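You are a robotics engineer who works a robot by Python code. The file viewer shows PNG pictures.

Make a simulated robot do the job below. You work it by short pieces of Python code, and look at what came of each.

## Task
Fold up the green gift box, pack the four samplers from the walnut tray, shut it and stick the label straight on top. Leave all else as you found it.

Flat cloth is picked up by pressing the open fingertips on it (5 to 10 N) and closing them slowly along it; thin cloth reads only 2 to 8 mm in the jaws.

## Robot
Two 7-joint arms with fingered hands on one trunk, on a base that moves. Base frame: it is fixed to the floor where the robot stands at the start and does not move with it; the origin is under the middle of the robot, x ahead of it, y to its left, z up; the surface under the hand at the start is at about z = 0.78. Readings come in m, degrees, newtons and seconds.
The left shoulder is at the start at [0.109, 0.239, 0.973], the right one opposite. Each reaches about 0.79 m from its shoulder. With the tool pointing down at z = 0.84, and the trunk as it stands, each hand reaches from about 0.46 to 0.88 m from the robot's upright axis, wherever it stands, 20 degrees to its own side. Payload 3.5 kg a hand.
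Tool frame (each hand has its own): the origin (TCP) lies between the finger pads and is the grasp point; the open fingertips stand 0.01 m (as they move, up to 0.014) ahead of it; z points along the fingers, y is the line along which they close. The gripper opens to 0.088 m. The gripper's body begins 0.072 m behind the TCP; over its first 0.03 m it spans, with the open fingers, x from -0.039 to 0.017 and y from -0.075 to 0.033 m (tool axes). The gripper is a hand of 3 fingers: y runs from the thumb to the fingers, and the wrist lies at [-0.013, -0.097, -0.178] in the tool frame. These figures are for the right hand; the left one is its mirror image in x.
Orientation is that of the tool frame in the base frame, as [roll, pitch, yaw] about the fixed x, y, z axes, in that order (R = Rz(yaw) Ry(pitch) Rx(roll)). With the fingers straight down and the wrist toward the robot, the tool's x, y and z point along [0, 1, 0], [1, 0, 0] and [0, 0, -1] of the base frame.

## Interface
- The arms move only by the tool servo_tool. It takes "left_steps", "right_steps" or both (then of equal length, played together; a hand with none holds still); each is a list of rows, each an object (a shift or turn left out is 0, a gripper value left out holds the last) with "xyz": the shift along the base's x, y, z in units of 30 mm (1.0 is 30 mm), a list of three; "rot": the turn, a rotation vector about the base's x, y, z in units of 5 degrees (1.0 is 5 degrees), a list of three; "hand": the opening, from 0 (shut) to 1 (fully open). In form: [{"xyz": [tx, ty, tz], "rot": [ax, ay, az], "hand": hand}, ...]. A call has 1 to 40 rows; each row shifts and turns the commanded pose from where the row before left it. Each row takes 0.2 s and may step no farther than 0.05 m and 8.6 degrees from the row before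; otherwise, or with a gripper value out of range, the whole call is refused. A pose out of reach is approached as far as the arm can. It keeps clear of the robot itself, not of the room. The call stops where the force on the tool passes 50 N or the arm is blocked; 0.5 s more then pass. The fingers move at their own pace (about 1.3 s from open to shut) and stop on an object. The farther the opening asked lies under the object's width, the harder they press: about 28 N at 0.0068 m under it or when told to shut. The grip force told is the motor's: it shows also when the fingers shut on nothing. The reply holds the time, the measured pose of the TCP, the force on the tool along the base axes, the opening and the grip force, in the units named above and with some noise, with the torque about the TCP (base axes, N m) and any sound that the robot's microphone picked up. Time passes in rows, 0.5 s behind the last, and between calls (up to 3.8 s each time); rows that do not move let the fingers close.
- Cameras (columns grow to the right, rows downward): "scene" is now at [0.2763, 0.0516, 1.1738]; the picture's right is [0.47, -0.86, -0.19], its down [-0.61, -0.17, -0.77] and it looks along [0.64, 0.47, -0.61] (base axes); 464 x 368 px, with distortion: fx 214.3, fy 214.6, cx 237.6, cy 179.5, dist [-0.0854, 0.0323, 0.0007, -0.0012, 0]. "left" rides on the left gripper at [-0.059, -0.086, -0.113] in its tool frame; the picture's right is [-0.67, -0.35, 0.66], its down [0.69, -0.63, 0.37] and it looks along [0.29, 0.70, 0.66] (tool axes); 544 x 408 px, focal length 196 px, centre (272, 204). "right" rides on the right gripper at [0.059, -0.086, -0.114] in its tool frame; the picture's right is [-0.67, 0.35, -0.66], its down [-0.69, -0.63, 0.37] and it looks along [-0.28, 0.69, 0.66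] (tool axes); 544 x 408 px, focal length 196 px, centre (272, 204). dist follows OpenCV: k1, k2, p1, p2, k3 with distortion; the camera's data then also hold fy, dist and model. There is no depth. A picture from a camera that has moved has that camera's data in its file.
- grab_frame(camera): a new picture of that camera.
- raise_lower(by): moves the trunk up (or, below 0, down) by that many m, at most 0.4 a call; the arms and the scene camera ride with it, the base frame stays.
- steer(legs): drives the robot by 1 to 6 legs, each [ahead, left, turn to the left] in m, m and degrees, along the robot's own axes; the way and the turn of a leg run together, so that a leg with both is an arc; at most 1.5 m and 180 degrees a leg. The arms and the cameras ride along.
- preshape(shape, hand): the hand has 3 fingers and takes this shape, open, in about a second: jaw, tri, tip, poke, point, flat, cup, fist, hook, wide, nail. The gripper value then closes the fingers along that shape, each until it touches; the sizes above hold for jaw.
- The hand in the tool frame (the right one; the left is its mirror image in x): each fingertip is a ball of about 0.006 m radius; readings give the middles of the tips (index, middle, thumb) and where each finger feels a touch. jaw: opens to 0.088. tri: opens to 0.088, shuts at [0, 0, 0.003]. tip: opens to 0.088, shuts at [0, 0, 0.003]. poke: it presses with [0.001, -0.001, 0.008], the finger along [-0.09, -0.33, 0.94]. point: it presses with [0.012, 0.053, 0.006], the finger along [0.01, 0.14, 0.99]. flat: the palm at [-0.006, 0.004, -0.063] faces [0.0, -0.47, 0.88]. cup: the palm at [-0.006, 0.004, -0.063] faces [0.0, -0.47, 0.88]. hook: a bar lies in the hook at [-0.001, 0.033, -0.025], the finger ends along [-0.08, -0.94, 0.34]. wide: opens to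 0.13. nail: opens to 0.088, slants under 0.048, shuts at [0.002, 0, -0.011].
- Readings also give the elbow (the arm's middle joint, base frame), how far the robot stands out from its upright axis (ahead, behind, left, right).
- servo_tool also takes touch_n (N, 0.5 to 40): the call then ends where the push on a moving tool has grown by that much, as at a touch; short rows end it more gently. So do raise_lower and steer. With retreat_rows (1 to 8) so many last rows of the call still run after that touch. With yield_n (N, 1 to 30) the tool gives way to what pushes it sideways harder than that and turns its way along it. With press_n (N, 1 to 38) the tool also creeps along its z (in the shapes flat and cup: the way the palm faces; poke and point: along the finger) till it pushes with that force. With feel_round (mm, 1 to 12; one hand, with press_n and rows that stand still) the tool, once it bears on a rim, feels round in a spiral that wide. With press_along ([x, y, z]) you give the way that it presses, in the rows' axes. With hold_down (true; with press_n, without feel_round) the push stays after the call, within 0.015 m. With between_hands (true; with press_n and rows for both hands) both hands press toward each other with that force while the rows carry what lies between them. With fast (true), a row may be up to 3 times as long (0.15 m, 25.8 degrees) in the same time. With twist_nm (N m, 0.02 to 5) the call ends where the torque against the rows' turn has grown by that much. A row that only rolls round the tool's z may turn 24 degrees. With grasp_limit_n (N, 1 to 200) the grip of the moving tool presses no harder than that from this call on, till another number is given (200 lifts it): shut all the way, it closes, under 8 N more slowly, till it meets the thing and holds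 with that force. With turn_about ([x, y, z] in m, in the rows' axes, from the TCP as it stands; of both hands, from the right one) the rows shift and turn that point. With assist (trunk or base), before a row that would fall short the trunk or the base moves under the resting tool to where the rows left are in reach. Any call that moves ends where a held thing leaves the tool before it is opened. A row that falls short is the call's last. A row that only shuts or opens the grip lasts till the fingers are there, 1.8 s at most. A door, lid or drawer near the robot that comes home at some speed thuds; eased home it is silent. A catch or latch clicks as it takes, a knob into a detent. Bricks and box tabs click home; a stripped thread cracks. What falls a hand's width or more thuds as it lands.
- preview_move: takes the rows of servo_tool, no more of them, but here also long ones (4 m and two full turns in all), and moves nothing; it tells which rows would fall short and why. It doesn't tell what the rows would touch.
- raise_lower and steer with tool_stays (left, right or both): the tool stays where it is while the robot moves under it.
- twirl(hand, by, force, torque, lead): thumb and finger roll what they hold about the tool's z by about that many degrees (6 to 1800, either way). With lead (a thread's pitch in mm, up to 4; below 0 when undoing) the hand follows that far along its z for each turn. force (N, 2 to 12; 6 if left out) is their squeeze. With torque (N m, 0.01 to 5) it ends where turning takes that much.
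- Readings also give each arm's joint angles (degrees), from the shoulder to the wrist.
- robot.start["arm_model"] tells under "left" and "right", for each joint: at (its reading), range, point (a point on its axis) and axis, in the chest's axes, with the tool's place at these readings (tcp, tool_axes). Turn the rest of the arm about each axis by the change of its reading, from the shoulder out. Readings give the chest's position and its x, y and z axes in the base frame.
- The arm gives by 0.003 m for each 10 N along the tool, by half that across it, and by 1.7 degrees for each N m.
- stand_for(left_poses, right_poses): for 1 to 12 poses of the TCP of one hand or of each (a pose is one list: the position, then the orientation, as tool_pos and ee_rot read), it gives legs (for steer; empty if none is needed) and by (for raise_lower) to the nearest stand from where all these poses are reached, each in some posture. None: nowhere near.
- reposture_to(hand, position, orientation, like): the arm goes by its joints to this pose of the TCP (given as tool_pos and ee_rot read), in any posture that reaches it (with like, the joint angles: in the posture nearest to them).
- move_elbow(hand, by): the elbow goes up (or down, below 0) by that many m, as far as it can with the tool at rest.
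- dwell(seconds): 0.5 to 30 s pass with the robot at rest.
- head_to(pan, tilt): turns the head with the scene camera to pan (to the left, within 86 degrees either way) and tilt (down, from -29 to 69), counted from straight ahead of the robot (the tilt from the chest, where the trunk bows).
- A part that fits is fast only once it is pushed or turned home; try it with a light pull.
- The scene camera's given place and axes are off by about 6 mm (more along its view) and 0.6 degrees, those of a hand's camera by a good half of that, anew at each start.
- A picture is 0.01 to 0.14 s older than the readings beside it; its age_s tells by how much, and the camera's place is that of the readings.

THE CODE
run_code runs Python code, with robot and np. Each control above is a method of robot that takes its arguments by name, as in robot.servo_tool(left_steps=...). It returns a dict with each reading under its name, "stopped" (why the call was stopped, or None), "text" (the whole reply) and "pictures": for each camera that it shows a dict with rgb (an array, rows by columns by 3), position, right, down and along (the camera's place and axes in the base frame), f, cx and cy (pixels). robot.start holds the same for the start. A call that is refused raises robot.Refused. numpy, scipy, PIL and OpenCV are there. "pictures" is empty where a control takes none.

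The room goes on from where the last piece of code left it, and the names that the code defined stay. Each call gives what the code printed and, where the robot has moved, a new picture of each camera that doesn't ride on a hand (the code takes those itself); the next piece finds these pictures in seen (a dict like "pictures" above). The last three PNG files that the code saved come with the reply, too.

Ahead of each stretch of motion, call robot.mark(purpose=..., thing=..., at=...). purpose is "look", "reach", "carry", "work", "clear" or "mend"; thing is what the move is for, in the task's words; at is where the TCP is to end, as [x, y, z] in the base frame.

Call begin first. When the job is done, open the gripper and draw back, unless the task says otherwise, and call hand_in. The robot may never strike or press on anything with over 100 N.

Request:
begin()

```text
The code runs in /workdir/runs/start0.
time_s: 0.0
left_tool_pos: [0.3709, 0.4023, 0.9044]
left_ee_rot: [-180.0, 0.1, 90.1]
left_force: [0.2, 0.2, 0.5]
left_wrist_torque: [0.02, -0.01, 0.02]
left_opening: 0.0877
left_grip_force: 0.1
left_shape: jaw
left_fingertips: [[-0.0047, 0.0478, 0.0022], [0.0091, 0.0499, 0.0032], [0.0007, -0.0502, 0.0011]]
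left_joint angles: [-35.6, 75.9, 83.6, 138.4, 120.0, -93.2, 58.5]
left_elbow: [0.0305, 0.5305, 0.9773]
right_tool_pos: [0.4638, 0.0472, 0.9104]
right_ee_rot: [-179.9, 0.0, 90.0]
right_force: [0.3, 0.0, 0.7]
right_wrist_torque: [0.0, 0.02, 0.0]
right_opening: 0.0875
right_grip_force: 0.1
right_shape: jaw
right_fingertips: [[0.0049, 0.0489, 0.0026], [-0.0086, 0.0493, 0.0032], [-0.0003, -0.0504, 0.0011]]
right_joint angles: [148.0, 39.3, -93.3, 116.5, -122.2, 93.7, -98.6]
right_elbow: [0.3825, -0.2392, 1.1783]
trunk travel left (down, up): [-0.075, 0.38]
robot x, y, heading: [0.0016, 0.0027, 0.3]
stands out: [0.529, 0.244, 0.602, 0.305]
chest position: [0.0844, 0.0021, 0.9778]
chest axes: [[0.9285, -0.0006, -0.3714], [0.0, 1.0, -0.0017], [0.3714, 0.0016, 0.9285]]
head pan, tilt: [30.2, 19.1]
at 0 s; pictures: scene
```

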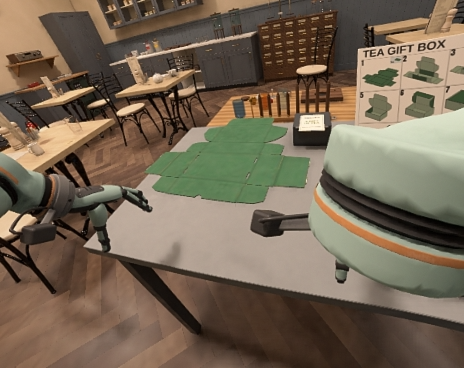

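```python
from PIL import Image
import cv2, json
print(robot.start.keys())
print(robot.start['text'] if 'text' in robot.start else '')
def save(p,name,scale=2):
    im=Image.fromarray(np.asarray(p['rgb']).astype(np.uint8))
    im=im.resize((im.width*scale,im.height*scale),Image.LANCZOS); im.save(name)
for c in ['scene','left','right']:
    r=robot.grab_frame(camera=c)
    p=r['pictures'][c]
    print(c,{k:v for k,v in p.items() if k!='rgb'})
    save(p,c+'.png',3 if c=='scene' else 2)
print(robot.start['arm_model'])
print([m for m in dir(robot) if not m.startswith('_')])
```

```text
dict_keys(['stopped', 'text', 'time_s', 'left_tool_pos', 'left_ee_rot', 'left_force', 'left_wrist_torque', 'left_opening', 'left_grip_force', 'left_shape', 'left_fingertips', 'left_joint angles', 'left_elbow', 'right_tool_pos', 'right_ee_rot', 'right_force', 'right_wrist_torque', 'right_opening', 'right_grip_force', 'right_shape', 'right_fingertips', 'right_joint angles', 'right_elbow', 'trunk travel left (down, up)', 'robot x, y, heading', 'stands out', 'chest position', 'chest axes', 'head pan, tilt', 'pictures', 'arm_model'])
time_s: 0.0
left_tool_pos: [0.3709, 0.4023, 0.9044]
left_ee_rot: [-180.0, 0.1, 90.1]
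left_force: [0.2, 0.2, 0.5]
left_wrist_torque: [0.02, -0.01, 0.02]
left_opening: 0.0877
left_grip_force: 0.1
left_shape: jaw
left_fingertips: [[-0.0047, 0.0478, 0.0022], [0.0091, 0.0499, 0.0032], [0.0007, -0.0502, 0.0011]]
left_joint angles: [-35.6, 75.9, 83.6, 138.4, 120.0, -93.2, 58.5]
left_elbow: [0.0305, 0.5305, 0.9773]
right_tool_pos: [0.4638, 0.0472, 0.9104]
right_ee_rot: [-179.9, 0.0, 90.0]
right_force: [0.3, 0.0, 0.7]
right_wrist_torque: [0.0, 0.02, 0.0]
right_opening: 0.0875
right_grip_force: 0.1
right_shape: jaw
right_fingertips: [[0.0049, 0.0489, 0.0026], [-0.0086, 0.0493, 0.0032], [-0.0003, -0.0504, 0.0011]]
right_joint angles: [148.0, 39.3, -93.3, 116.5, -122.2, 93.7, -98.6]
right_elbow: [0.3825, -0.2392, 1.1783]
trunk travel left (down, up): [-0.075, 0.38]
robot x, y, heading: [0.0016, 0.0027, 0.3]
stands out: [0.529, 0.244, 0.602, 0.305]
chest position: [0.0844, 0.0021, 0.9778]
chest axes: [[0.9285, -0.0006, -0.3714], [0.0, 1.0, -0.0017], [0.3714, 0.0016, 0.9285]]
head pan, tilt: [30.2, 19.1]
scene {'position': array([0.2763, 0.0516, 1.1738]), 'right': array([ 0.4665, -0.865 , -0.1851]), 'down': array([-0.6132, -0.1653, -0.7725]), 'along': array([ 0.6375,  0.4738, -0.6075]), 'f': 214.3, 'cx': 237.6, 'cy': 179.5, 'fy': 214.6, 'dist': array([-0.0854,  0.0323,  0.0007, -0.0012,  0.    ]), 'model': 'radial', 'age_s': 0.036}
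left {'position': array([0.2832, 0.3439, 1.0183]), 'right': array([-0.3495, -0.6701, -0.6548]), 'down': array([-0.6303,  0.6853, -0.3649]), 'along': array([ 0.6933,  0.2852, -0.6619]), 'f': 195.7, 'cx': 272.0, 'cy': 204.0, 'age_s': 0.029}
right {'position': array([0.3796, 0.1065, 1.0241]), 'right': array([ 0.3501, -0.6693,  0.6553]), 'down': array([-0.6288, -0.6865, -0.3651]), 'along': array([ 0.6942, -0.2842, -0.6613]), 'f': 195.7, 'cx': 272.0, 'cy': 204.0, 'age_s': 0.033}
{'left': {'at': [-35.63, 75.88, 83.58, 138.38, 119.97, -93.15, 58.48], 'range': [[-66.0, 170.0], [-23.0, 147.0], [-147.0, 147.0], [2.0, 144.0], [-164.0, 164.0], [-164.0, 164.0], [-172.0, 172.0]], 'point': [[0.036, 0.1714, 0.0005], [0.0244, 0.2377, 0.0041], [-0.003, 0.3227, -0.0095], [-0.05, 0.5299, -0.0195], [0.0129, 0.509, 0.0498], [0.1321, 0.4119, 0.1688], [0.1793, 0.412, 0.1405]], 'axis': [[0.0017, -0.9549, -0.297], [0.8147, 0.1736, -0.5534], [0.3028, -0.9411, 0.1505], [0.7542, 0.14, -0.6415], [-0.6133, 0.4992, -0.6121], [-0.8089, -0.4524, -0.3755], [-0.8568, -0.0017, 0.5157]], 'slides': [False, False, False, False, False, False, False], 'tcp': [0.2885, 0.3996, 0.0401], 'tool_axes': [[-0.0007, 1.0, 0.0023], [0.9275, -0.0002, 0.3739], [0.3739, 0.0024, -0.9275]]}, 'right': {'at': [147.99, 39.28, -93.31, 116.51, -122.15, 93.69, -98.62], 'range': [[-66.0, 170.0], [-23.0, 147.0], [-147.0, 147.0], [2.0, 144.0], [-164.0, 164.0], [-164.0, 164.0], [-172.0, 172.0]], 'point': [[0.0363, -0.1746, -0.0001], [0.0467, -0.2312, 0.035], [0.0908, -0.2428, 0.113], [0.2008, -0.2418, 0.2951], [0.217, -0.1481, 0.2826], [0.2176, 0.0316, 0.2084], [0.2647, 0.0317, 0.18]], 'axis': [[-0.0005, -0.9558, 0.294], [0.8499, -0.1553, -0.5035], [0.4881, -0.1282, 0.8633], [-0.837, 0.2116, 0.5046], [0.0035, 0.9243, -0.3818], [-0.0137,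 0.1318, -0.9912], [0.8565, 0.002, -0.5162]], 'slides': [False, False, False, False, False, False, False], 'tcp': [0.3739, 0.0447, 0.0796], 'tool_axes': [[-0.0011, 1.0, 0.002], [0.9277, 0.0003, 0.3734], [0.3734, 0.0023, -0.9277]]}}
['Refused', 'start']
at 0 s; pictures: scene.png, left.png, right.png
```

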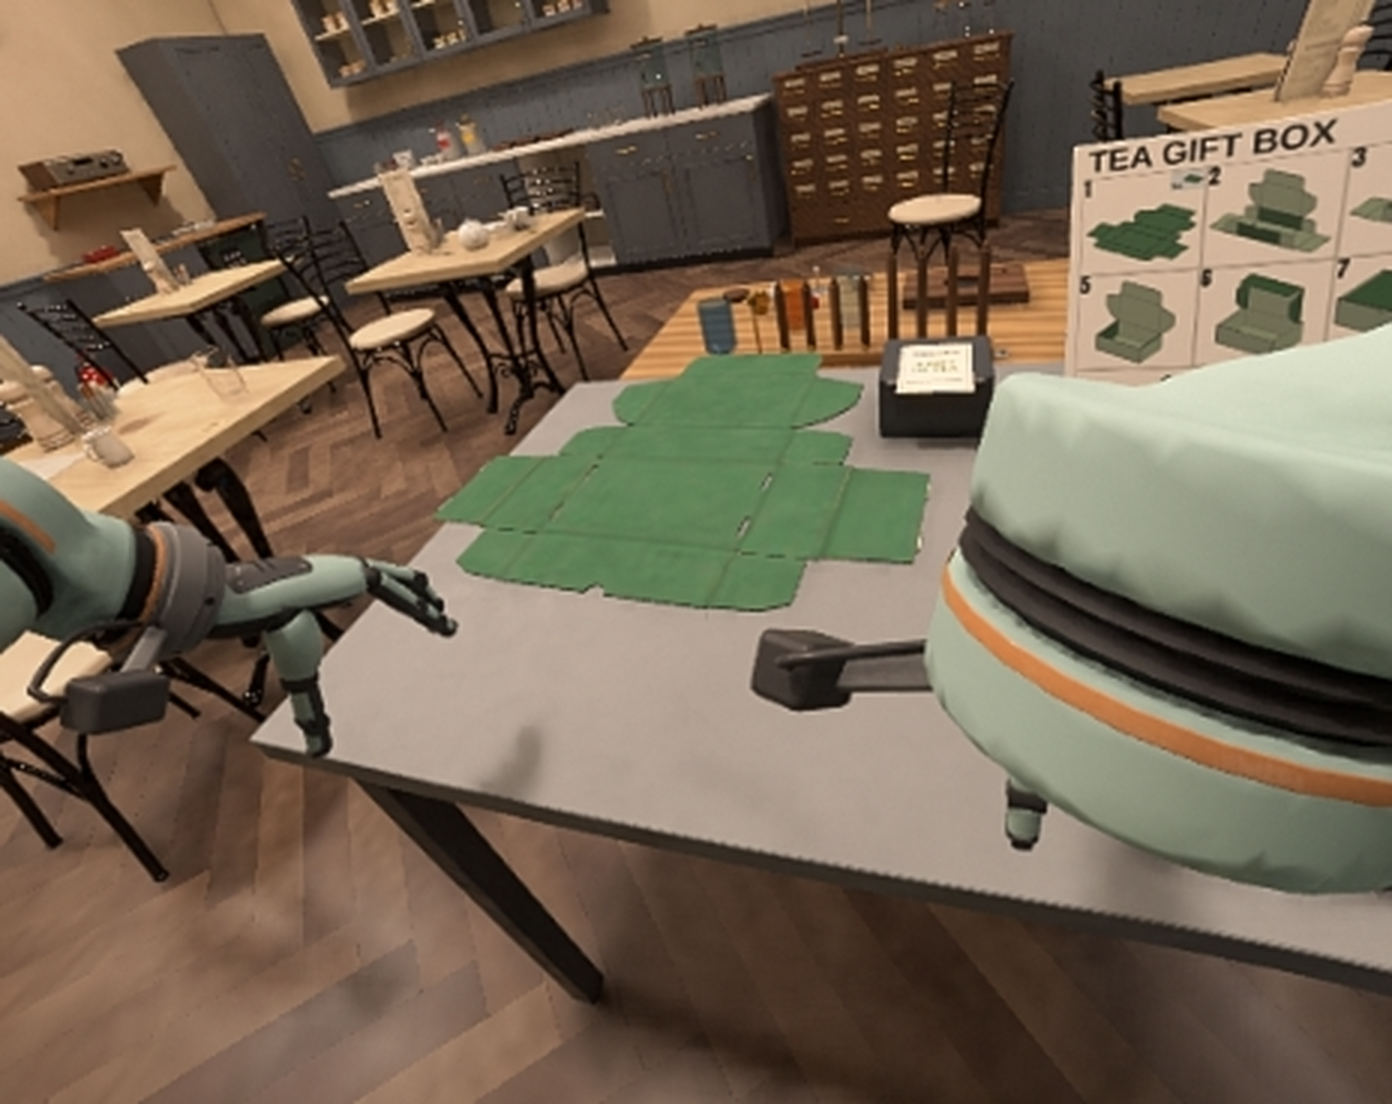

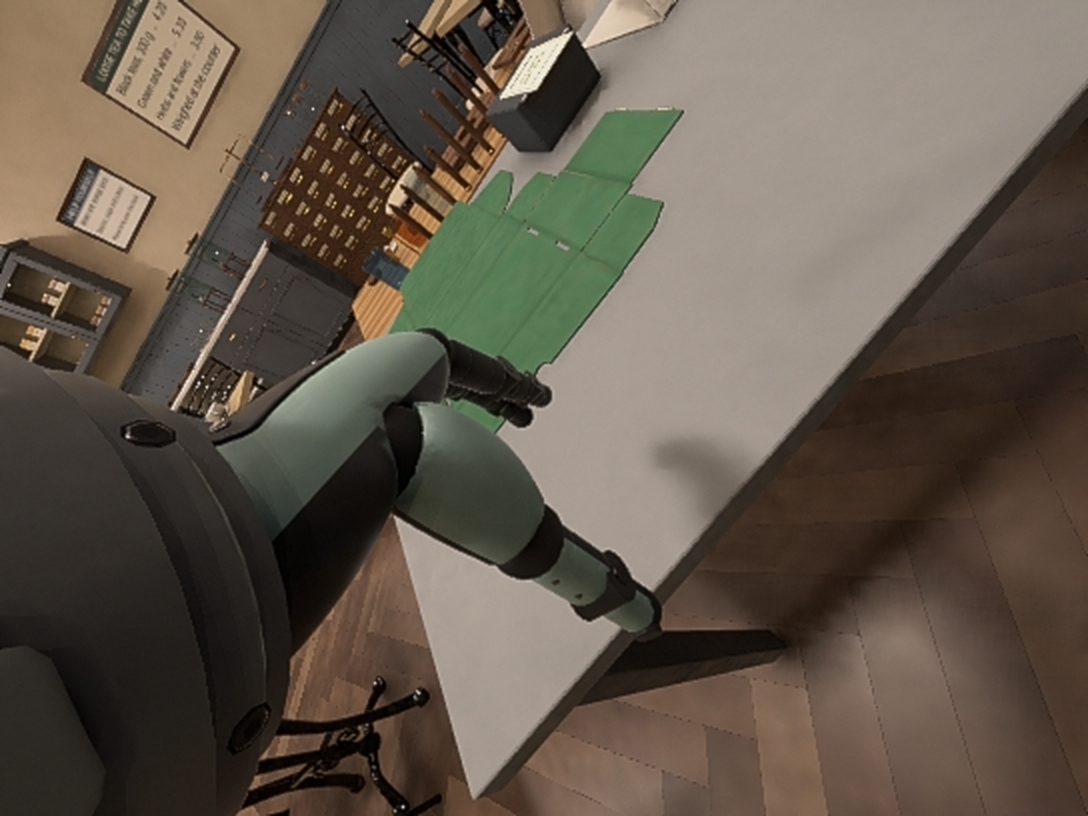

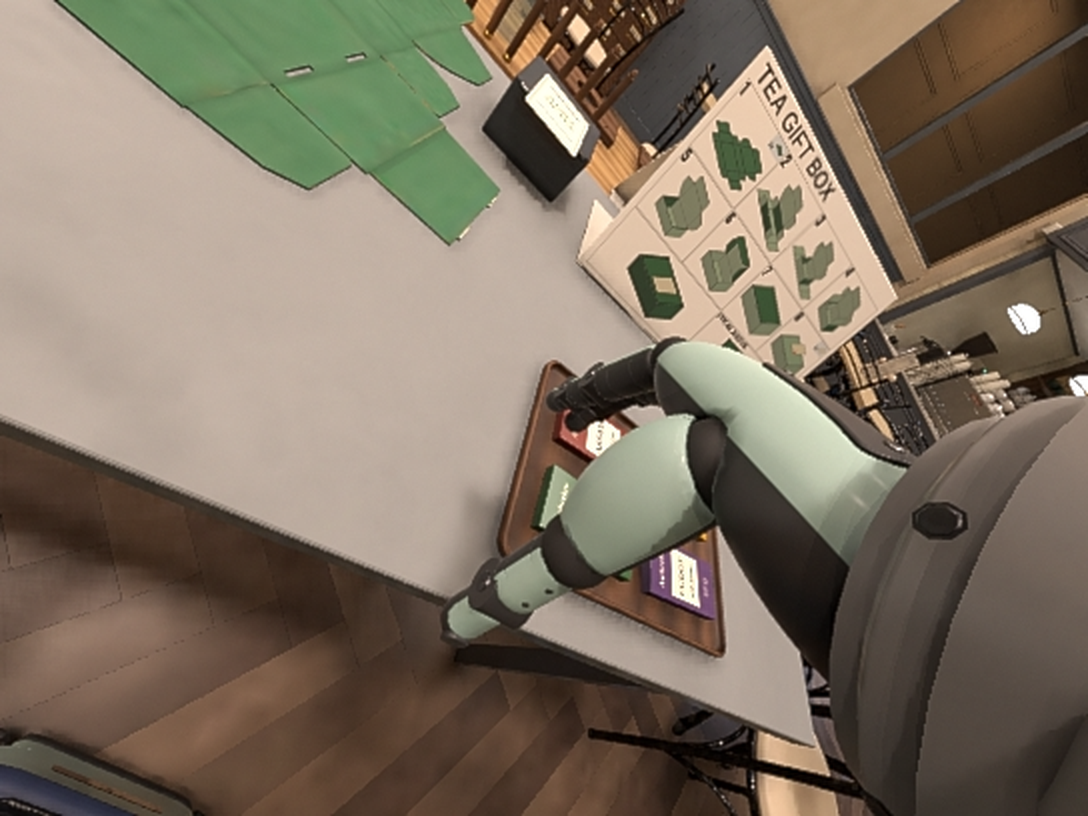

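```python
from scipy.spatial.transform import Rotation as Rot
def grab(c):
    return robot.grab_frame(camera=c)['pictures'][c]
def proj(p,P):
    P=np.asarray(P,float); d=P-np.asarray(p['position'])
    x=d@np.asarray(p['right']); y=d@np.asarray(p['down']); z=d@np.asarray(p['along'])
    z=np.where(z<1e-4,np.nan,z)
    x=x/z;y=y/z
    if 'dist' in p and p['dist'] is not None:
        k1,k2,p1,p2,k3=p['dist']; r2=x*x+y*y
        rad=1+k1*r2+k2*r2*r2+k3*r2**3
        xd=x*rad+2*p1*x*y+p2*(r2+2*x*x); yd=y*rad+p1*(r2+2*y*y)+2*p2*x*y
        x,y=xd,yd
    return np.stack([p['cx']+p['f']*x,p['cy']+p.get('fy',p['f'])*y],-1)
def ray(p,u,v):
    x=(u-p['cx'])/p['f']; y=(v-p['cy'])/p.get('fy',p['f'])
    if 'dist' in p and p['dist'] is not None:
        K=np.array([[p['f'],0,p['cx']],[0,p.get('fy',p['f']),p['cy']],[0,0,1.]])
        x,y=cv2.undistortPointsIter(np.array([[[u,v]]],float),K,np.array(p['dist'],float),None,None,(3,50,1e-9))[0,0]
    d=x*np.asarray(p['right'])+y*np.asarray(p['down'])+np.asarray(p['along'])
    return d/np.linalg.norm(d)
def hit(p,u,v,z):
    d=ray(p,u,v); o=np.asarray(p['position']); return o+d*(z-o[2])/d[2]
def tri(obs):
    A=np.zeros((3,3));b=np.zeros(3)
    for p,u,v in obs:
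        d=ray(p,u,v);M=np.eye(3)-np.outer(d,d);A+=M;b+=M@np.asarray(p['position'])
    X=np.linalg.solve(A,b)
    return X,[np.round(proj(p,X)-[u,v],1) for p,u,v in obs]
def topview(p,z,xr,yr,res=0.001,name=None,grid=0.05):
    xs=np.arange(xr[1],xr[0],-res); ys=np.arange(yr[1],yr[0],-res)
    X,Y=np.meshgrid(xs,ys,indexing='ij')
    uv=proj(p,np.stack([X,Y,np.full_like(X,z)],-1)); uv=np.nan_to_num(uv,nan=-10).astype(np.float32)
    im=cv2.remap(np.asarray(p['rgb']).astype(np.uint8),uv[...,0],uv[...,1],cv2.INTER_CUBIC)
    im=np.ascontiguousarray(im)
    if grid:
        for x in np.arange(np.ceil(xr[0]/grid)*grid,xr[1],grid):
            r=int(round((xr[1]-x)/res)); cv2.line(im,(0,r),(12,r),(255,255,0),1); cv2.putText(im,'%.2f'%x,(14,r+4),0,0.4,(255,255,0),1)
            for y in np.arange(np.ceil(yr[0]/grid)*grid,yr[1],grid):
                c=int(round((yr[1]-y)/res)); cv2.drawMarker(im,(c,r),(255,0,0),0,5,1)
        for y in np.arange(np.ceil(yr[0]/grid)*grid,yr[1],grid):
            c=int(round((yr[1]-y)/res)); cv2.line(im,(c,0),(c,12),(255,255,0),1); cv2.putText(im,'%.2f'%y,(c-14,24),0,0.4,(255,255,0),1)
    if name: Image.fromarray(im).save(name)
    return im
def avg(c,n=6):
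    ps=[grab(c) for _ in range(n)]
    p=dict(ps[-1]); p['rgb']=np.mean([np.asarray(q['rgb'],float) for q in ps],0).round().astype(np.uint8)
    for k in ['position','right','down','along']: p[k]=np.mean([q[k] for q in ps],0)
    return p
def crop(p,box,name,s=6):
    im=Image.fromarray(np.asarray(p['rgb']).astype(np.uint8)).crop(box); im=im.resize((im.width*s,im.height*s),Image.BICUBIC); im.save(name)
S0=avg('scene');L0=avg('left');R0=avg('right')
topview(S0,0.78,(0.3,1.2),(-0.3,0.8),name='a.png')
topview(R0,0.78,(0.3,1.2),(-0.6,0.6),name='b.png')
src=np.float32([[766,46],[896,296],[752,424],[580,258]])/2
H=cv2.getPerspectiveTransform(src,np.float32([[50,50],[1250,50],[1250,950],[50,950]]))
Image.fromarray(cv2.warpPerspective(R0['rgb'],H,(1300,1000),flags=cv2.INTER_CUBIC)).save('c.png')
```

```text
at 0 s; pictures: a.png, b.png, c.png
```

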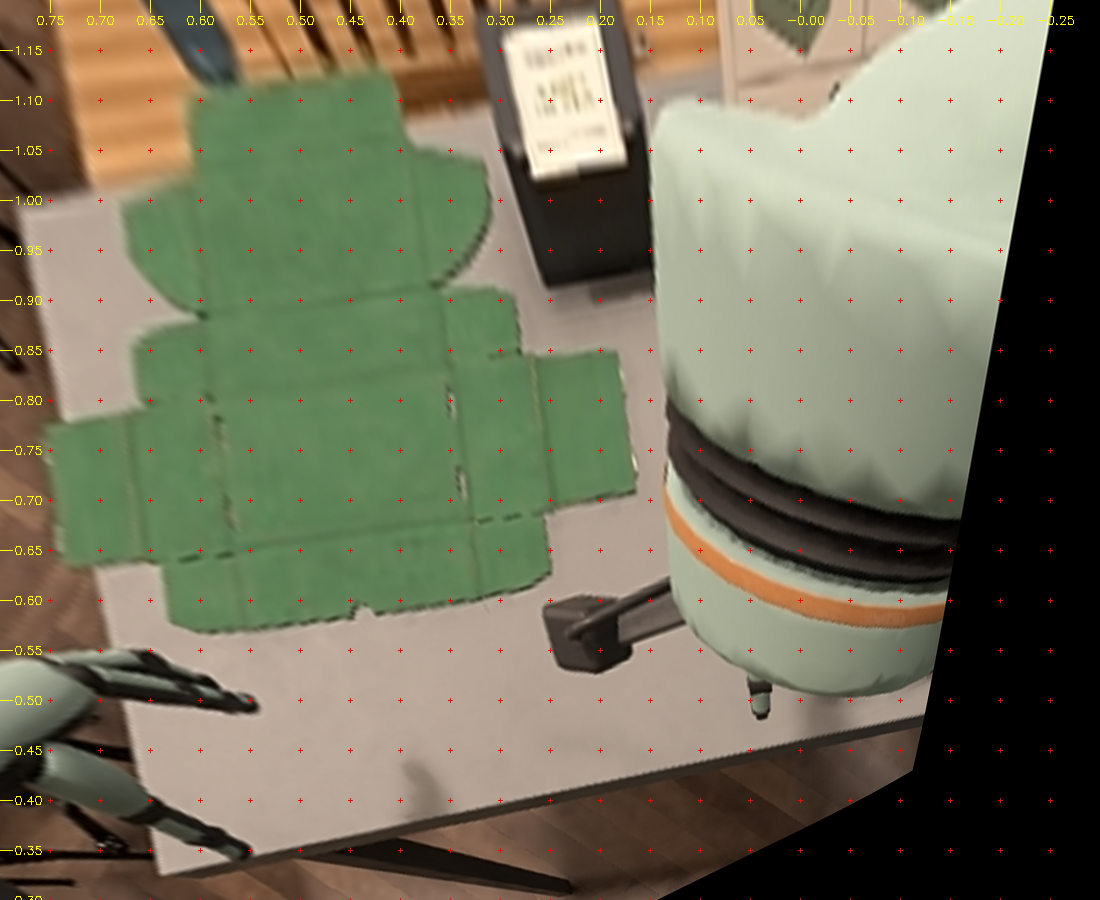

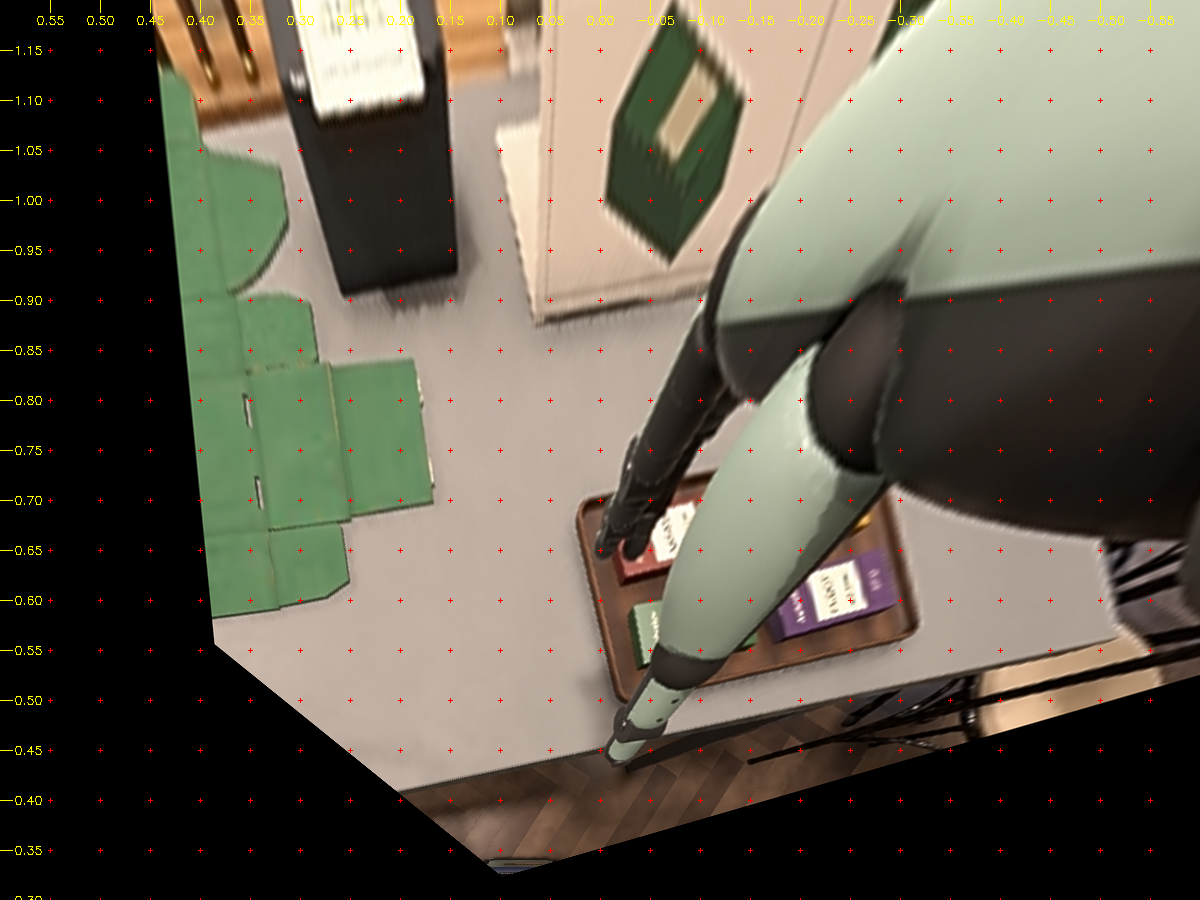

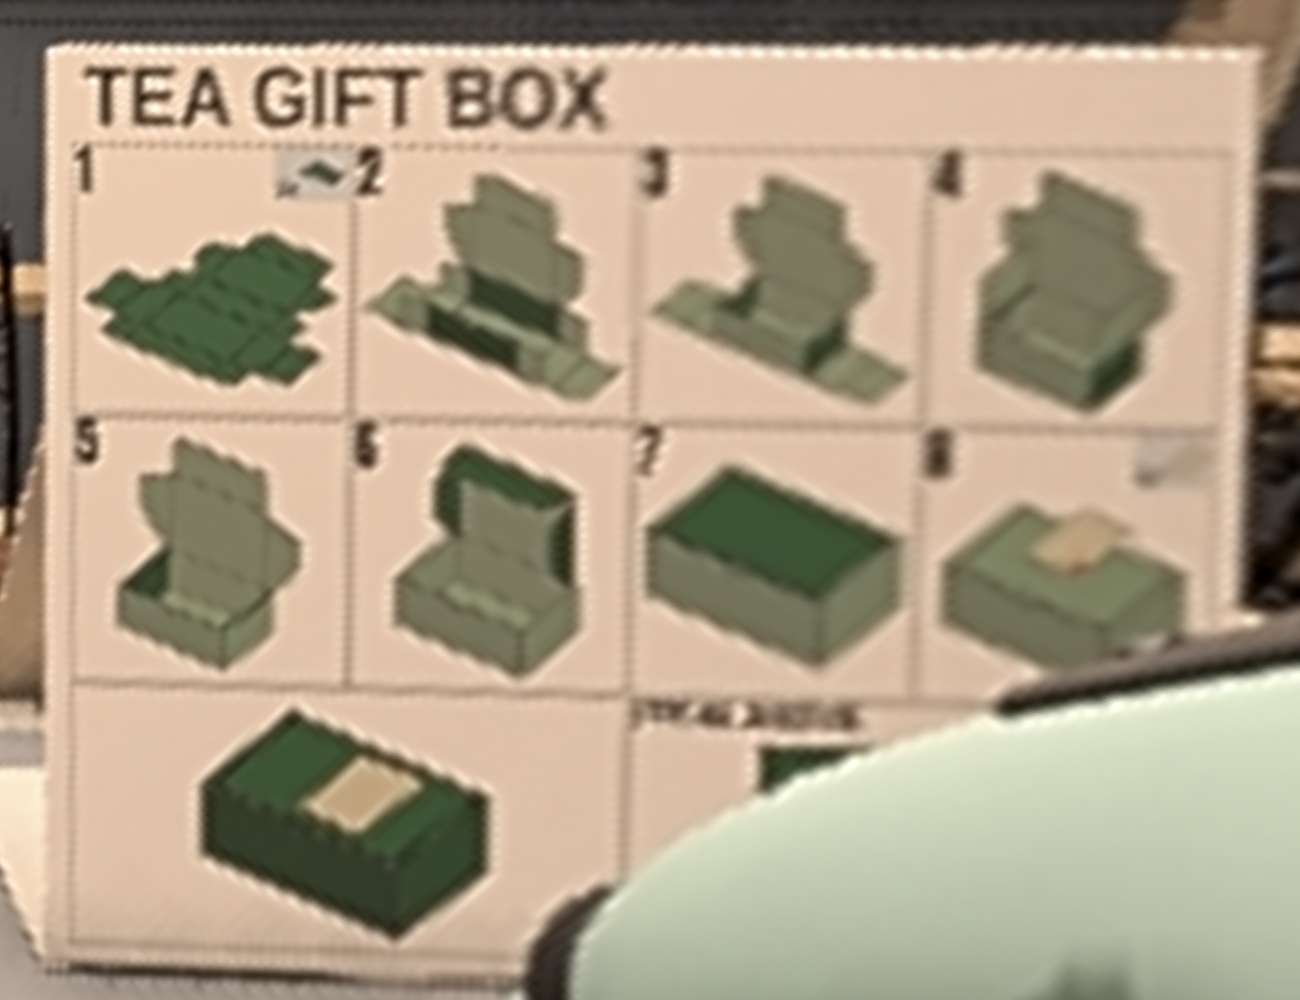

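```python
crop(S0,(135,105,345,215),'a.png',7)
crop(R0,(20,0,320,140),'b.png',5)
crop(L0,(180,0,360,230),'c.png',6)
print('foot',hit(S0,198,333,0.0),hit(L0,392,322,0))
print('base',hit(R0,95,404,0.2),hit(R0,20,368,0.2),hit(R0,95,404,0.3),hit(R0,20,368,0.3))
print('corner',tri([(S0,252/3,741/3),(L0,474/2,797/2)]))
```

```text
foot [0.37136645 0.58064479 0.        ] [0.36170426 0.5720211  0.        ]
base [ 0.24535047 -0.08618542  0.2       ] [0.25056926 0.10756878 0.2       ] [ 0.26164091 -0.06280411  0.3       ] [0.26622643 0.10743909 0.3       ]
corner (array([0.32077883, 0.62864314, 0.78145596]), [array([-1. ,  1.4]), array([-1.2, -3.4])])
at 0 s; pictures: a.png, b.png, c.png
```

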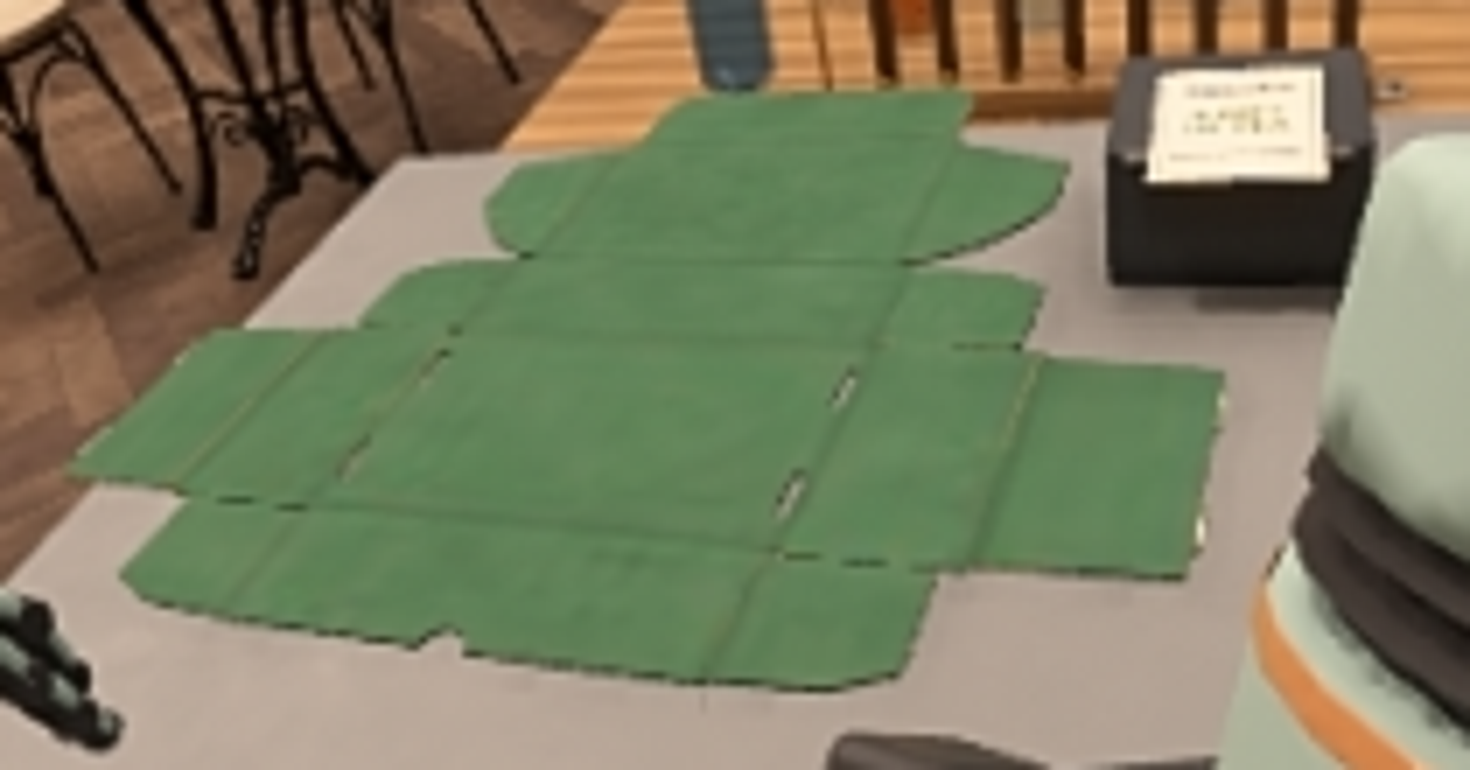

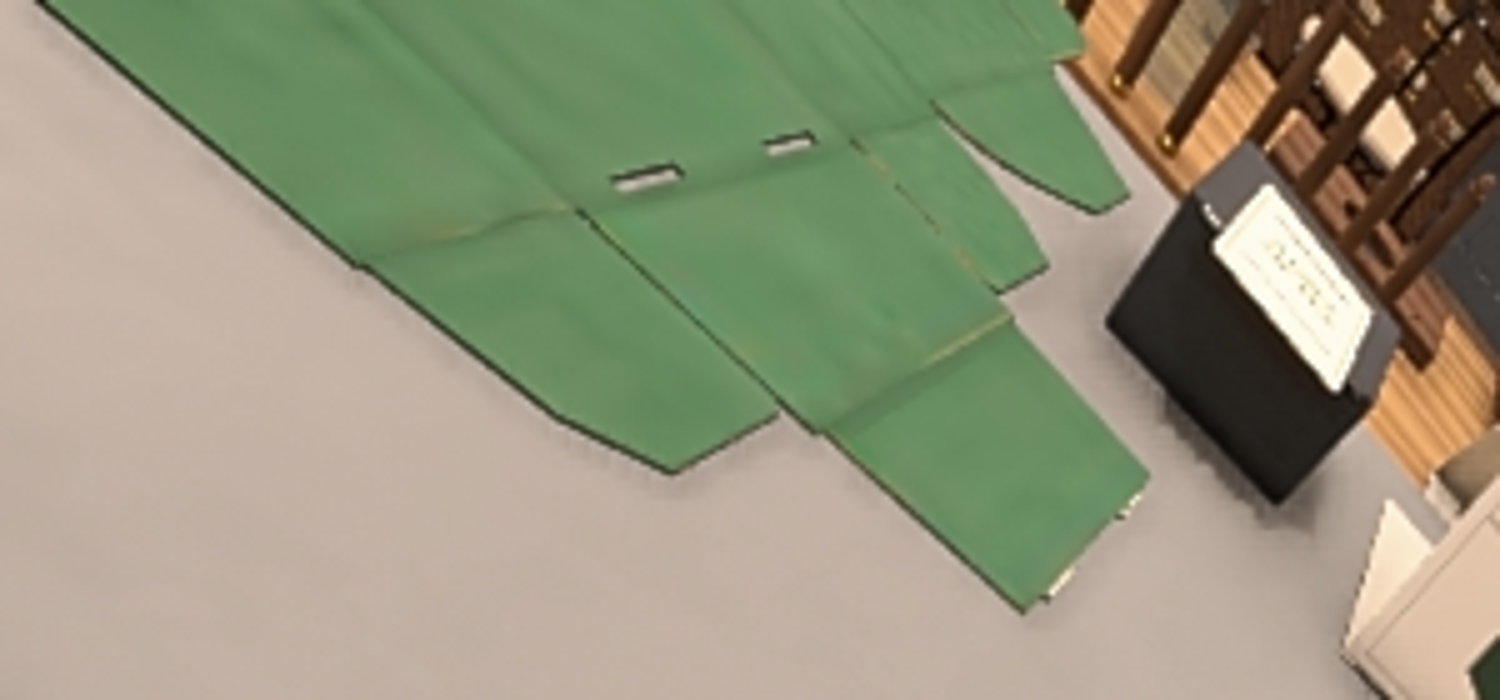

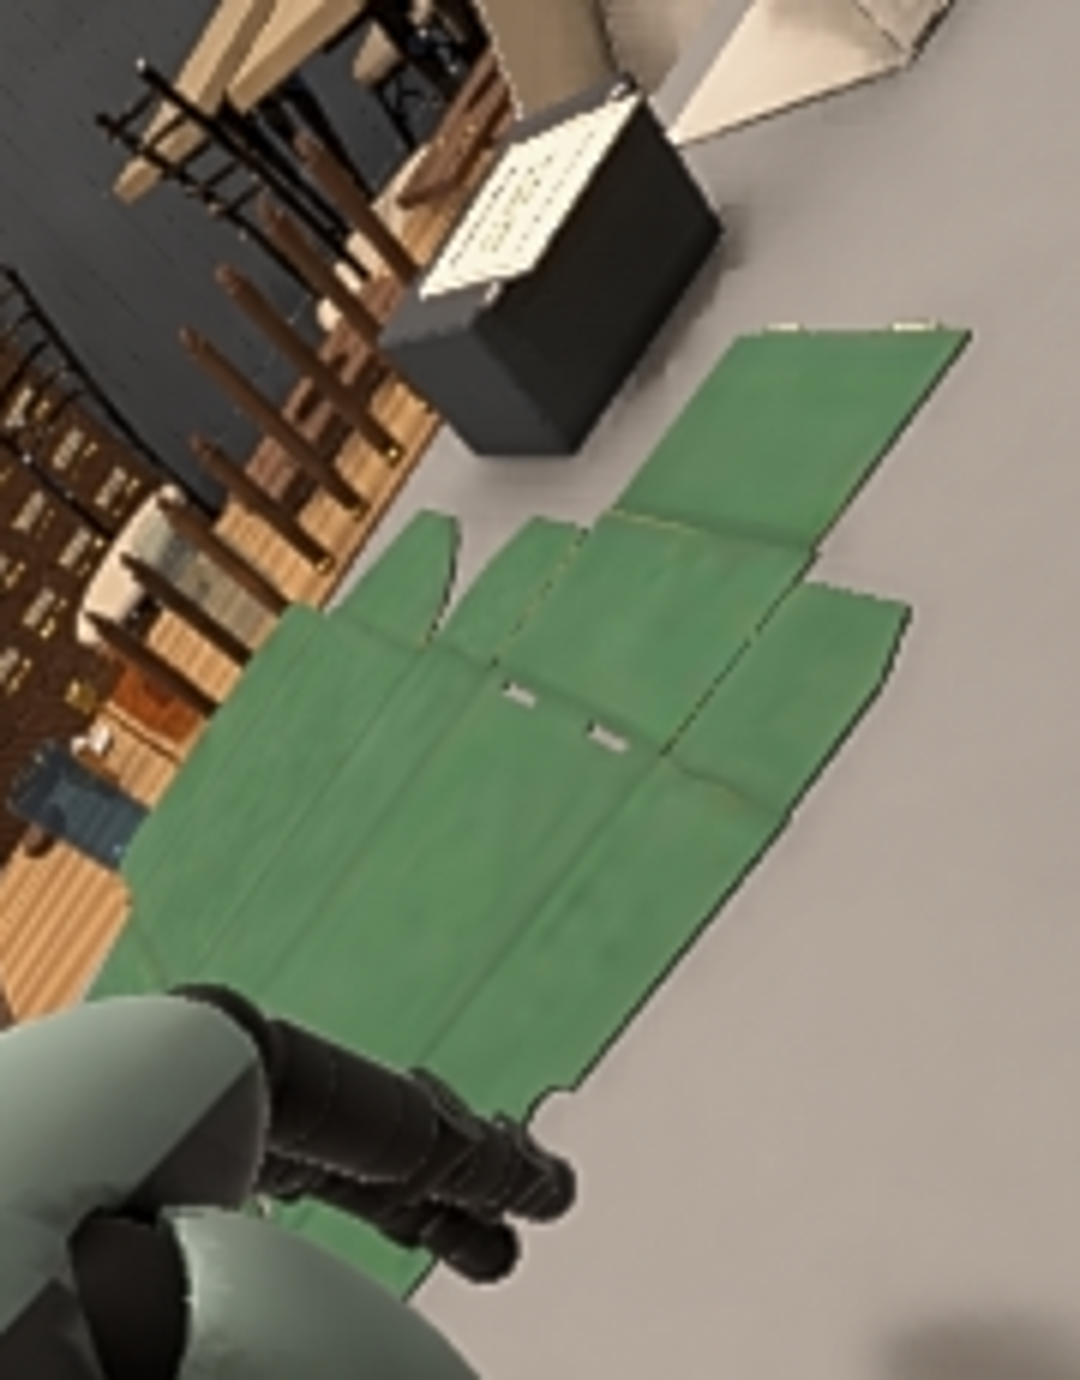

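```python
np.set_printoptions(precision=4,suppress=True,linewidth=150)
cS=lambda x,y:(S0,135+x/7-.5,105+y/7-.5)
cR=lambda x,y:(R0,20+x/5-.5,y/5-.5)
cL=lambda x,y:(L0,180+x/6-.5,y/6-.5)
pts={'frontwall top R':[cS(703,682),cR(360,266),cL(790,820)],
'base FR':[cS(775,552),cR(578,210),cL(663,753)],
'base BR':[cS(875,345),cR(850,140),cL(497,660)],
'outer F':[cS(968,572),cR(818,433),cL(818,553)],
'outer B':[cS(1040,352),cR(1012,315),cL(610,512)],
'inner F':[cS(1187,578),cR(1025,612),cL(972,332)],
'inner B':[cS(1226,372),cR(1150,476),cL(735,338)],
'earF':[cS(905,672),cR(673,472),cL(912,607)],
'earB':[cS(1045,288),cR(1048,267),cL(535,518)],
'lidflap':[cS(1070,162),cR(1128,195),cL(420,512)],
'lidhinge':[cS(908,262),cR(932,103),cL(425,648)],
'lidfront':[cS(958,140),cR(1057,63),cL(330,612)],
'slotF':[cS(790,497),cR(647,180),cL(607,738)],
'slotB':[cS(845,388),cR(790,143),cL(520,693)],
'stand FL foot':[cS(1112,285),cR(1107,322),cL(575,453)],
'label FL':[cS(1146,182),cR(1213,247),cL(530,272)],
'label FR':[cS(1330,178),cR(1338,392),cL(640,92)],
'label BL':[cS(1157,70),cR(1268,184),cL(420,298)],
}
for k,o in pts.items():
    X,e=tri(o); X2,e2=tri(o[1:]); print(k,X,np.ravel(e),'| hands only',X2)
```

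```text
frontwall top R [0.5897 0.3146 0.784 ] [-0.8  2.6  2.7  2.  -3.3 -1.8] | hands only [0.5843 0.314  0.7843]
base FR [0.6658 0.3235 0.7846] [-1.1  2.   3.1  2.5 -2.4 -1.3] | hands only [0.6576 0.3229 0.7866]
base BR [0.8096 0.3399 0.7901] [-0.7  2.1  2.1  1.9 -2.4 -1. ] | hands only [0.7971 0.3381 0.7923]
outer F [0.6762 0.243  0.7843] [-1.   2.1  2.   2.1 -2.9 -1.3] | hands only [0.668  0.2434 0.7864]
outer B [0.8257 0.2638 0.7859] [-0.6  2.2  1.4  1.8 -2.9 -1.3] | hands only [0.8126 0.2633 0.7882]
inner F [0.6942 0.1623 0.7843] [-1.   2.5  1.8  1.6 -3.3 -1.2] | hands only [0.6842 0.1641 0.7869]
inner B [0.8331 0.1816 0.7844] [-0.9  1.7  1.5  1.4 -2.1 -0.7] | hands only [0.8193 0.1833 0.788 ]
earF [0.6172 0.2453 0.7837] [-1.3  2.6  2.8  2.1 -3.3 -1.6] | hands only [0.6097 0.2459 0.7853]
earB [0.8841 0.2815 0.7851] [-0.7  1.7  1.4  1.7 -2.1 -0.8] | hands only [0.8697 0.2809 0.7881]
lidflap [1.0147 0.3108 0.7859] [-0.6  1.7  1.4  1.6 -1.9 -0.7] | hands only [0.9948 0.3093 0.7895]
lidhinge [0.8928 0.3589 0.7864] [-0.9  1.8  1.8  2.6 -2.4 -1. ] | hands only [0.8765 0.3566 0.7898]
lidfront [1.0346 0.3837 0.7878] [-0.3  1.1  0.3  2.2 -2.  -1. ] | hands only [1.0215 0.3814 0.7899]
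slotF [0.7006 0.3325 0.785 ] [-0.7  1.9  2.3  1.8 -2.2 -1. ] | hands only [0.6928 0.3315 0.7866]
slotB [0.7799 0.3428 0.7859] [-0.7  1.9  2.   2.1 -2.3 -1. ] | hands only [0.7693 0.3413 0.7881]
stand FL foot [0.8895 0.2492 0.7874] [-0.6  1.7  1.1  1.8 -2.3 -1. ] | hands only [0.8753 0.2492 0.7903]
label FL [0.8644 0.2237 0.8566] [-0.5  2.   1.2  1.9 -2.7 -1.1] | hands only [0.8502 0.224  0.858 ]
label FR [0.8782 0.1492 0.8578] [-0.8  1.8  1.2  1.7 -2.5 -0.9] | hands only [0.8617 0.1518 0.8601]
label BL [0.9726 0.2471 0.8589] [-0.2  2.3  1.1  1.2 -2.8 -1.1] | hands only [0.9549 0.2463 0.8597]
at 0 s; pictures: none, as the robot has not moved
```

```python
for nm,(u,v) in {'cafe table corner':(343/3,360/3),'cafe edge':(100/3,520/3),'chair':(100/3,660/3)}.items():
    print(nm,hit(S0,u,v,0.75),hit(S0,u,v,0.46))
print('chair foot',hit(S0,162/3,878/3,0),hit(S0,55/3,845/3,0))
print('leg top',hit(S0,400/3,800/3,0.62), hit(S0,400/3,800/3,0.7))
AM=robot.start['arm_model']
def chest(r): 
    return np.array(r['chest position']),np.array(r['chest axes']).T
def fk(side,q,ch):
    m=AM[side]; R=np.eye(3);t=np.zeros(3); P=[];A=[]
    for i in range(7):
        a=np.array(m['axis'][i]);a/=np.linalg.norm(a);p=np.array(m['point'][i])
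        P.append(R@p+t);A.append(R@a)
        Ri=Rot.from_rotvec(a*np.radians(q[i]-m['at'][i])).as_matrix()
        t=t+R@(p-Ri@p); R=R@Ri
    c,C=ch
    T=np.array(m['tool_axes']).T
    return c+C@(R@np.array(m['tcp'])+t),C@R@T,np.array(P)@C.T+c,np.array(A)@C.T
def ik(side,pos,Rt,q0,ch,it=60,qpref=None):
    q=np.array(q0,float); rg=np.array(AM[side]['range'])
    for k in range(it):
        p,R,P,A=fk(side,q,ch)
        e=np.r_[pos-p,0.2*Rot.from_matrix(Rt@R.T).as_rotvec()]
        if np.linalg.norm(e)<2e-4 and qpref is None: break
        J=np.vstack([np.cross(A,p-P).T,0.2*A.T])
        Jp=J.T@np.linalg.inv(J@J.T+1e-4*np.eye(6))
        dq=Jp@e
        if qpref is not None and k<it-10: dq+=(np.eye(7)-Jp@J)@np.radians(qpref-q)*0.2
        m=np.abs(dq).max()
        if m>0.3:dq*=0.3/m
        q=np.clip(q+np.degrees(dq),rg[:,0]+2,rg[:,1]-2)
    return q,np.linalg.norm(e)
st=robot.start; ch=chest(st)
for s in ['left','right']:
    p,R,P,A=fk(s,st[s+'_joint angles'],ch); print(p,'\n',P)
def Rz(d): return Rot.from_euler('z',d,degrees=True).as_matrix()
def Ry(d): return Rot.from_euler('y',d,degrees=True).as_matrix()
def Rx(d): return Rot.from_euler('x',d,degrees=True).as_matrix()
D=np.array([[0,1,0],[1,0,0],[0,0,-1.]]).T
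rng=np.random.default_rng(0)
def sols(side,pos,Rt,ch,n=30):
    rg=np.array(AM[side]['range']); out=[]
    for i in range(n):
        q,e=ik(side,np.array(pos),Rt,rng.uniform(rg[:,0],rg[:,1]),ch)
        if e<1e-3: out.append(q)
    return out
for yaw in [-90,-45,0,45,90,135]:
  row=[]
  for x in [0.45,0.5,0.6,0.7,0.75,0.8,0.85]:
    row.append(len(sols('right',[x,-0.14,0.8],Rz(yaw)@D,ch,12)))
  print(yaw,row)
```

```text
cafe table corner [1.0978 1.6338 0.75  ] [1.6599 2.7165 0.46  ]
cafe edge [0.4772 1.4858 0.75  ] [0.6147 2.4673 0.46  ]
chair [0.3116 1.0166 0.75  ] [0.3358 1.677  0.46  ]
chair foot [0.1086 1.6209 0.    ] [0.0207 2.0053 0.    ]
leg top [0.374  0.6053 0.62  ] [0.3599 0.5253 0.7   ]
[0.3671 0.4014 0.9073] 
 [[0.118  0.1735 0.9646]
 [0.1086 0.2398 0.9721]
 [0.0781 0.3248 0.9695]
 [0.0309 0.532  0.9774]
 [0.115  0.5111 1.0184]
 [0.2697 0.414  1.0849]
 [0.303  0.414  1.0411]]
[0.4614 0.0467 0.9131] 
 [[ 0.1181 -0.1725  0.9645]
 [ 0.1408 -0.2291  0.9933]
 [ 0.2107 -0.2406  1.0494]
 [ 0.3804 -0.2394  1.1777]
 [ 0.3908 -0.1458  1.16  ]
 [ 0.3639  0.0339  1.0906]
 [ 0.3971  0.0339  1.0468]]
-90 [3, 2, 3, 6, 0, 0, 0]
-45 [2, 3, 4, 5, 8, 0, 0]
0 [0, 3, 5, 3, 6, 5, 0]
45 [3, 5, 4, 5, 6, 0, 0]
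90 [5, 4, 8, 7, 0, 0, 0]
135 [3, 5, 5, 0, 0, 0, 0]
at 0 s; pictures: none, as the robot has not moved
```

```python
LAST={'r':st}
def rd(r,keys=('tool_pos','ee_rot','force','opening','grip_force'),sides=('left','right')):
    LAST['r']=r
    print('t',r.get('time_s'),'stopped:',r.get('stopped'))
    for s in sides:
        print(' ',s,' '.join('%s=%s'%(k,r.get(s+'_'+k)) for k in keys))
    known=set(st.keys())
    for l in r['text'].split('\n'):
        if l.split(':')[0] not in known: print('  |',l)
    return r
robot.mark(purpose='reach',thing='green gift box',at=[0.48,0.47,0.91])
r=rd(robot.steer(legs=[[0.045,0.37,6.2]]))
print(r['robot x, y, heading'],r['stands out'],r['chest position'])
r=rd(robot.head_to(pan=0,tilt=26))
S1=avg('scene');L1=avg('left');R1=avg('right')
save(S1,'a.png',3);save(L1,'b.png');save(R1,'c.png')
```

```text
t 3.0 stopped: None
  left tool_pos=[0.3487, 0.8144, 0.9037] ee_rot=[-179.9, 0.1, 96.3] force=[-0.4, 0.2, 0.2] opening=0.0877 grip_force=0.1
  right tool_pos=[0.48, 0.4725, 0.911] ee_rot=[180.0, 0.1, 96.4] force=[-0.7, 0.1, 0.2] opening=0.0876 grip_force=0.0
[0.0235, 0.3728, 6.2] [0.528, 0.244, 0.602, 0.305] [0.1089, 0.3846, 0.9778]
t 4.3 stopped: None
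  left tool_pos=[0.3487, 0.8147, 0.9034] ee_rot=[-179.9, 0.1, 96.3] force=[0.6, -0.5, 0.0] opening=0.0877 grip_force=0.0
  right tool_pos=[0.48, 0.4728, 0.911] ee_rot=[180.0, 0.1, 96.4] force=[0.5, 0.5, 0.1] opening=0.0876 grip_force=0.1
at 4 s; pictures: scene, a.png, b.png, c.png
```

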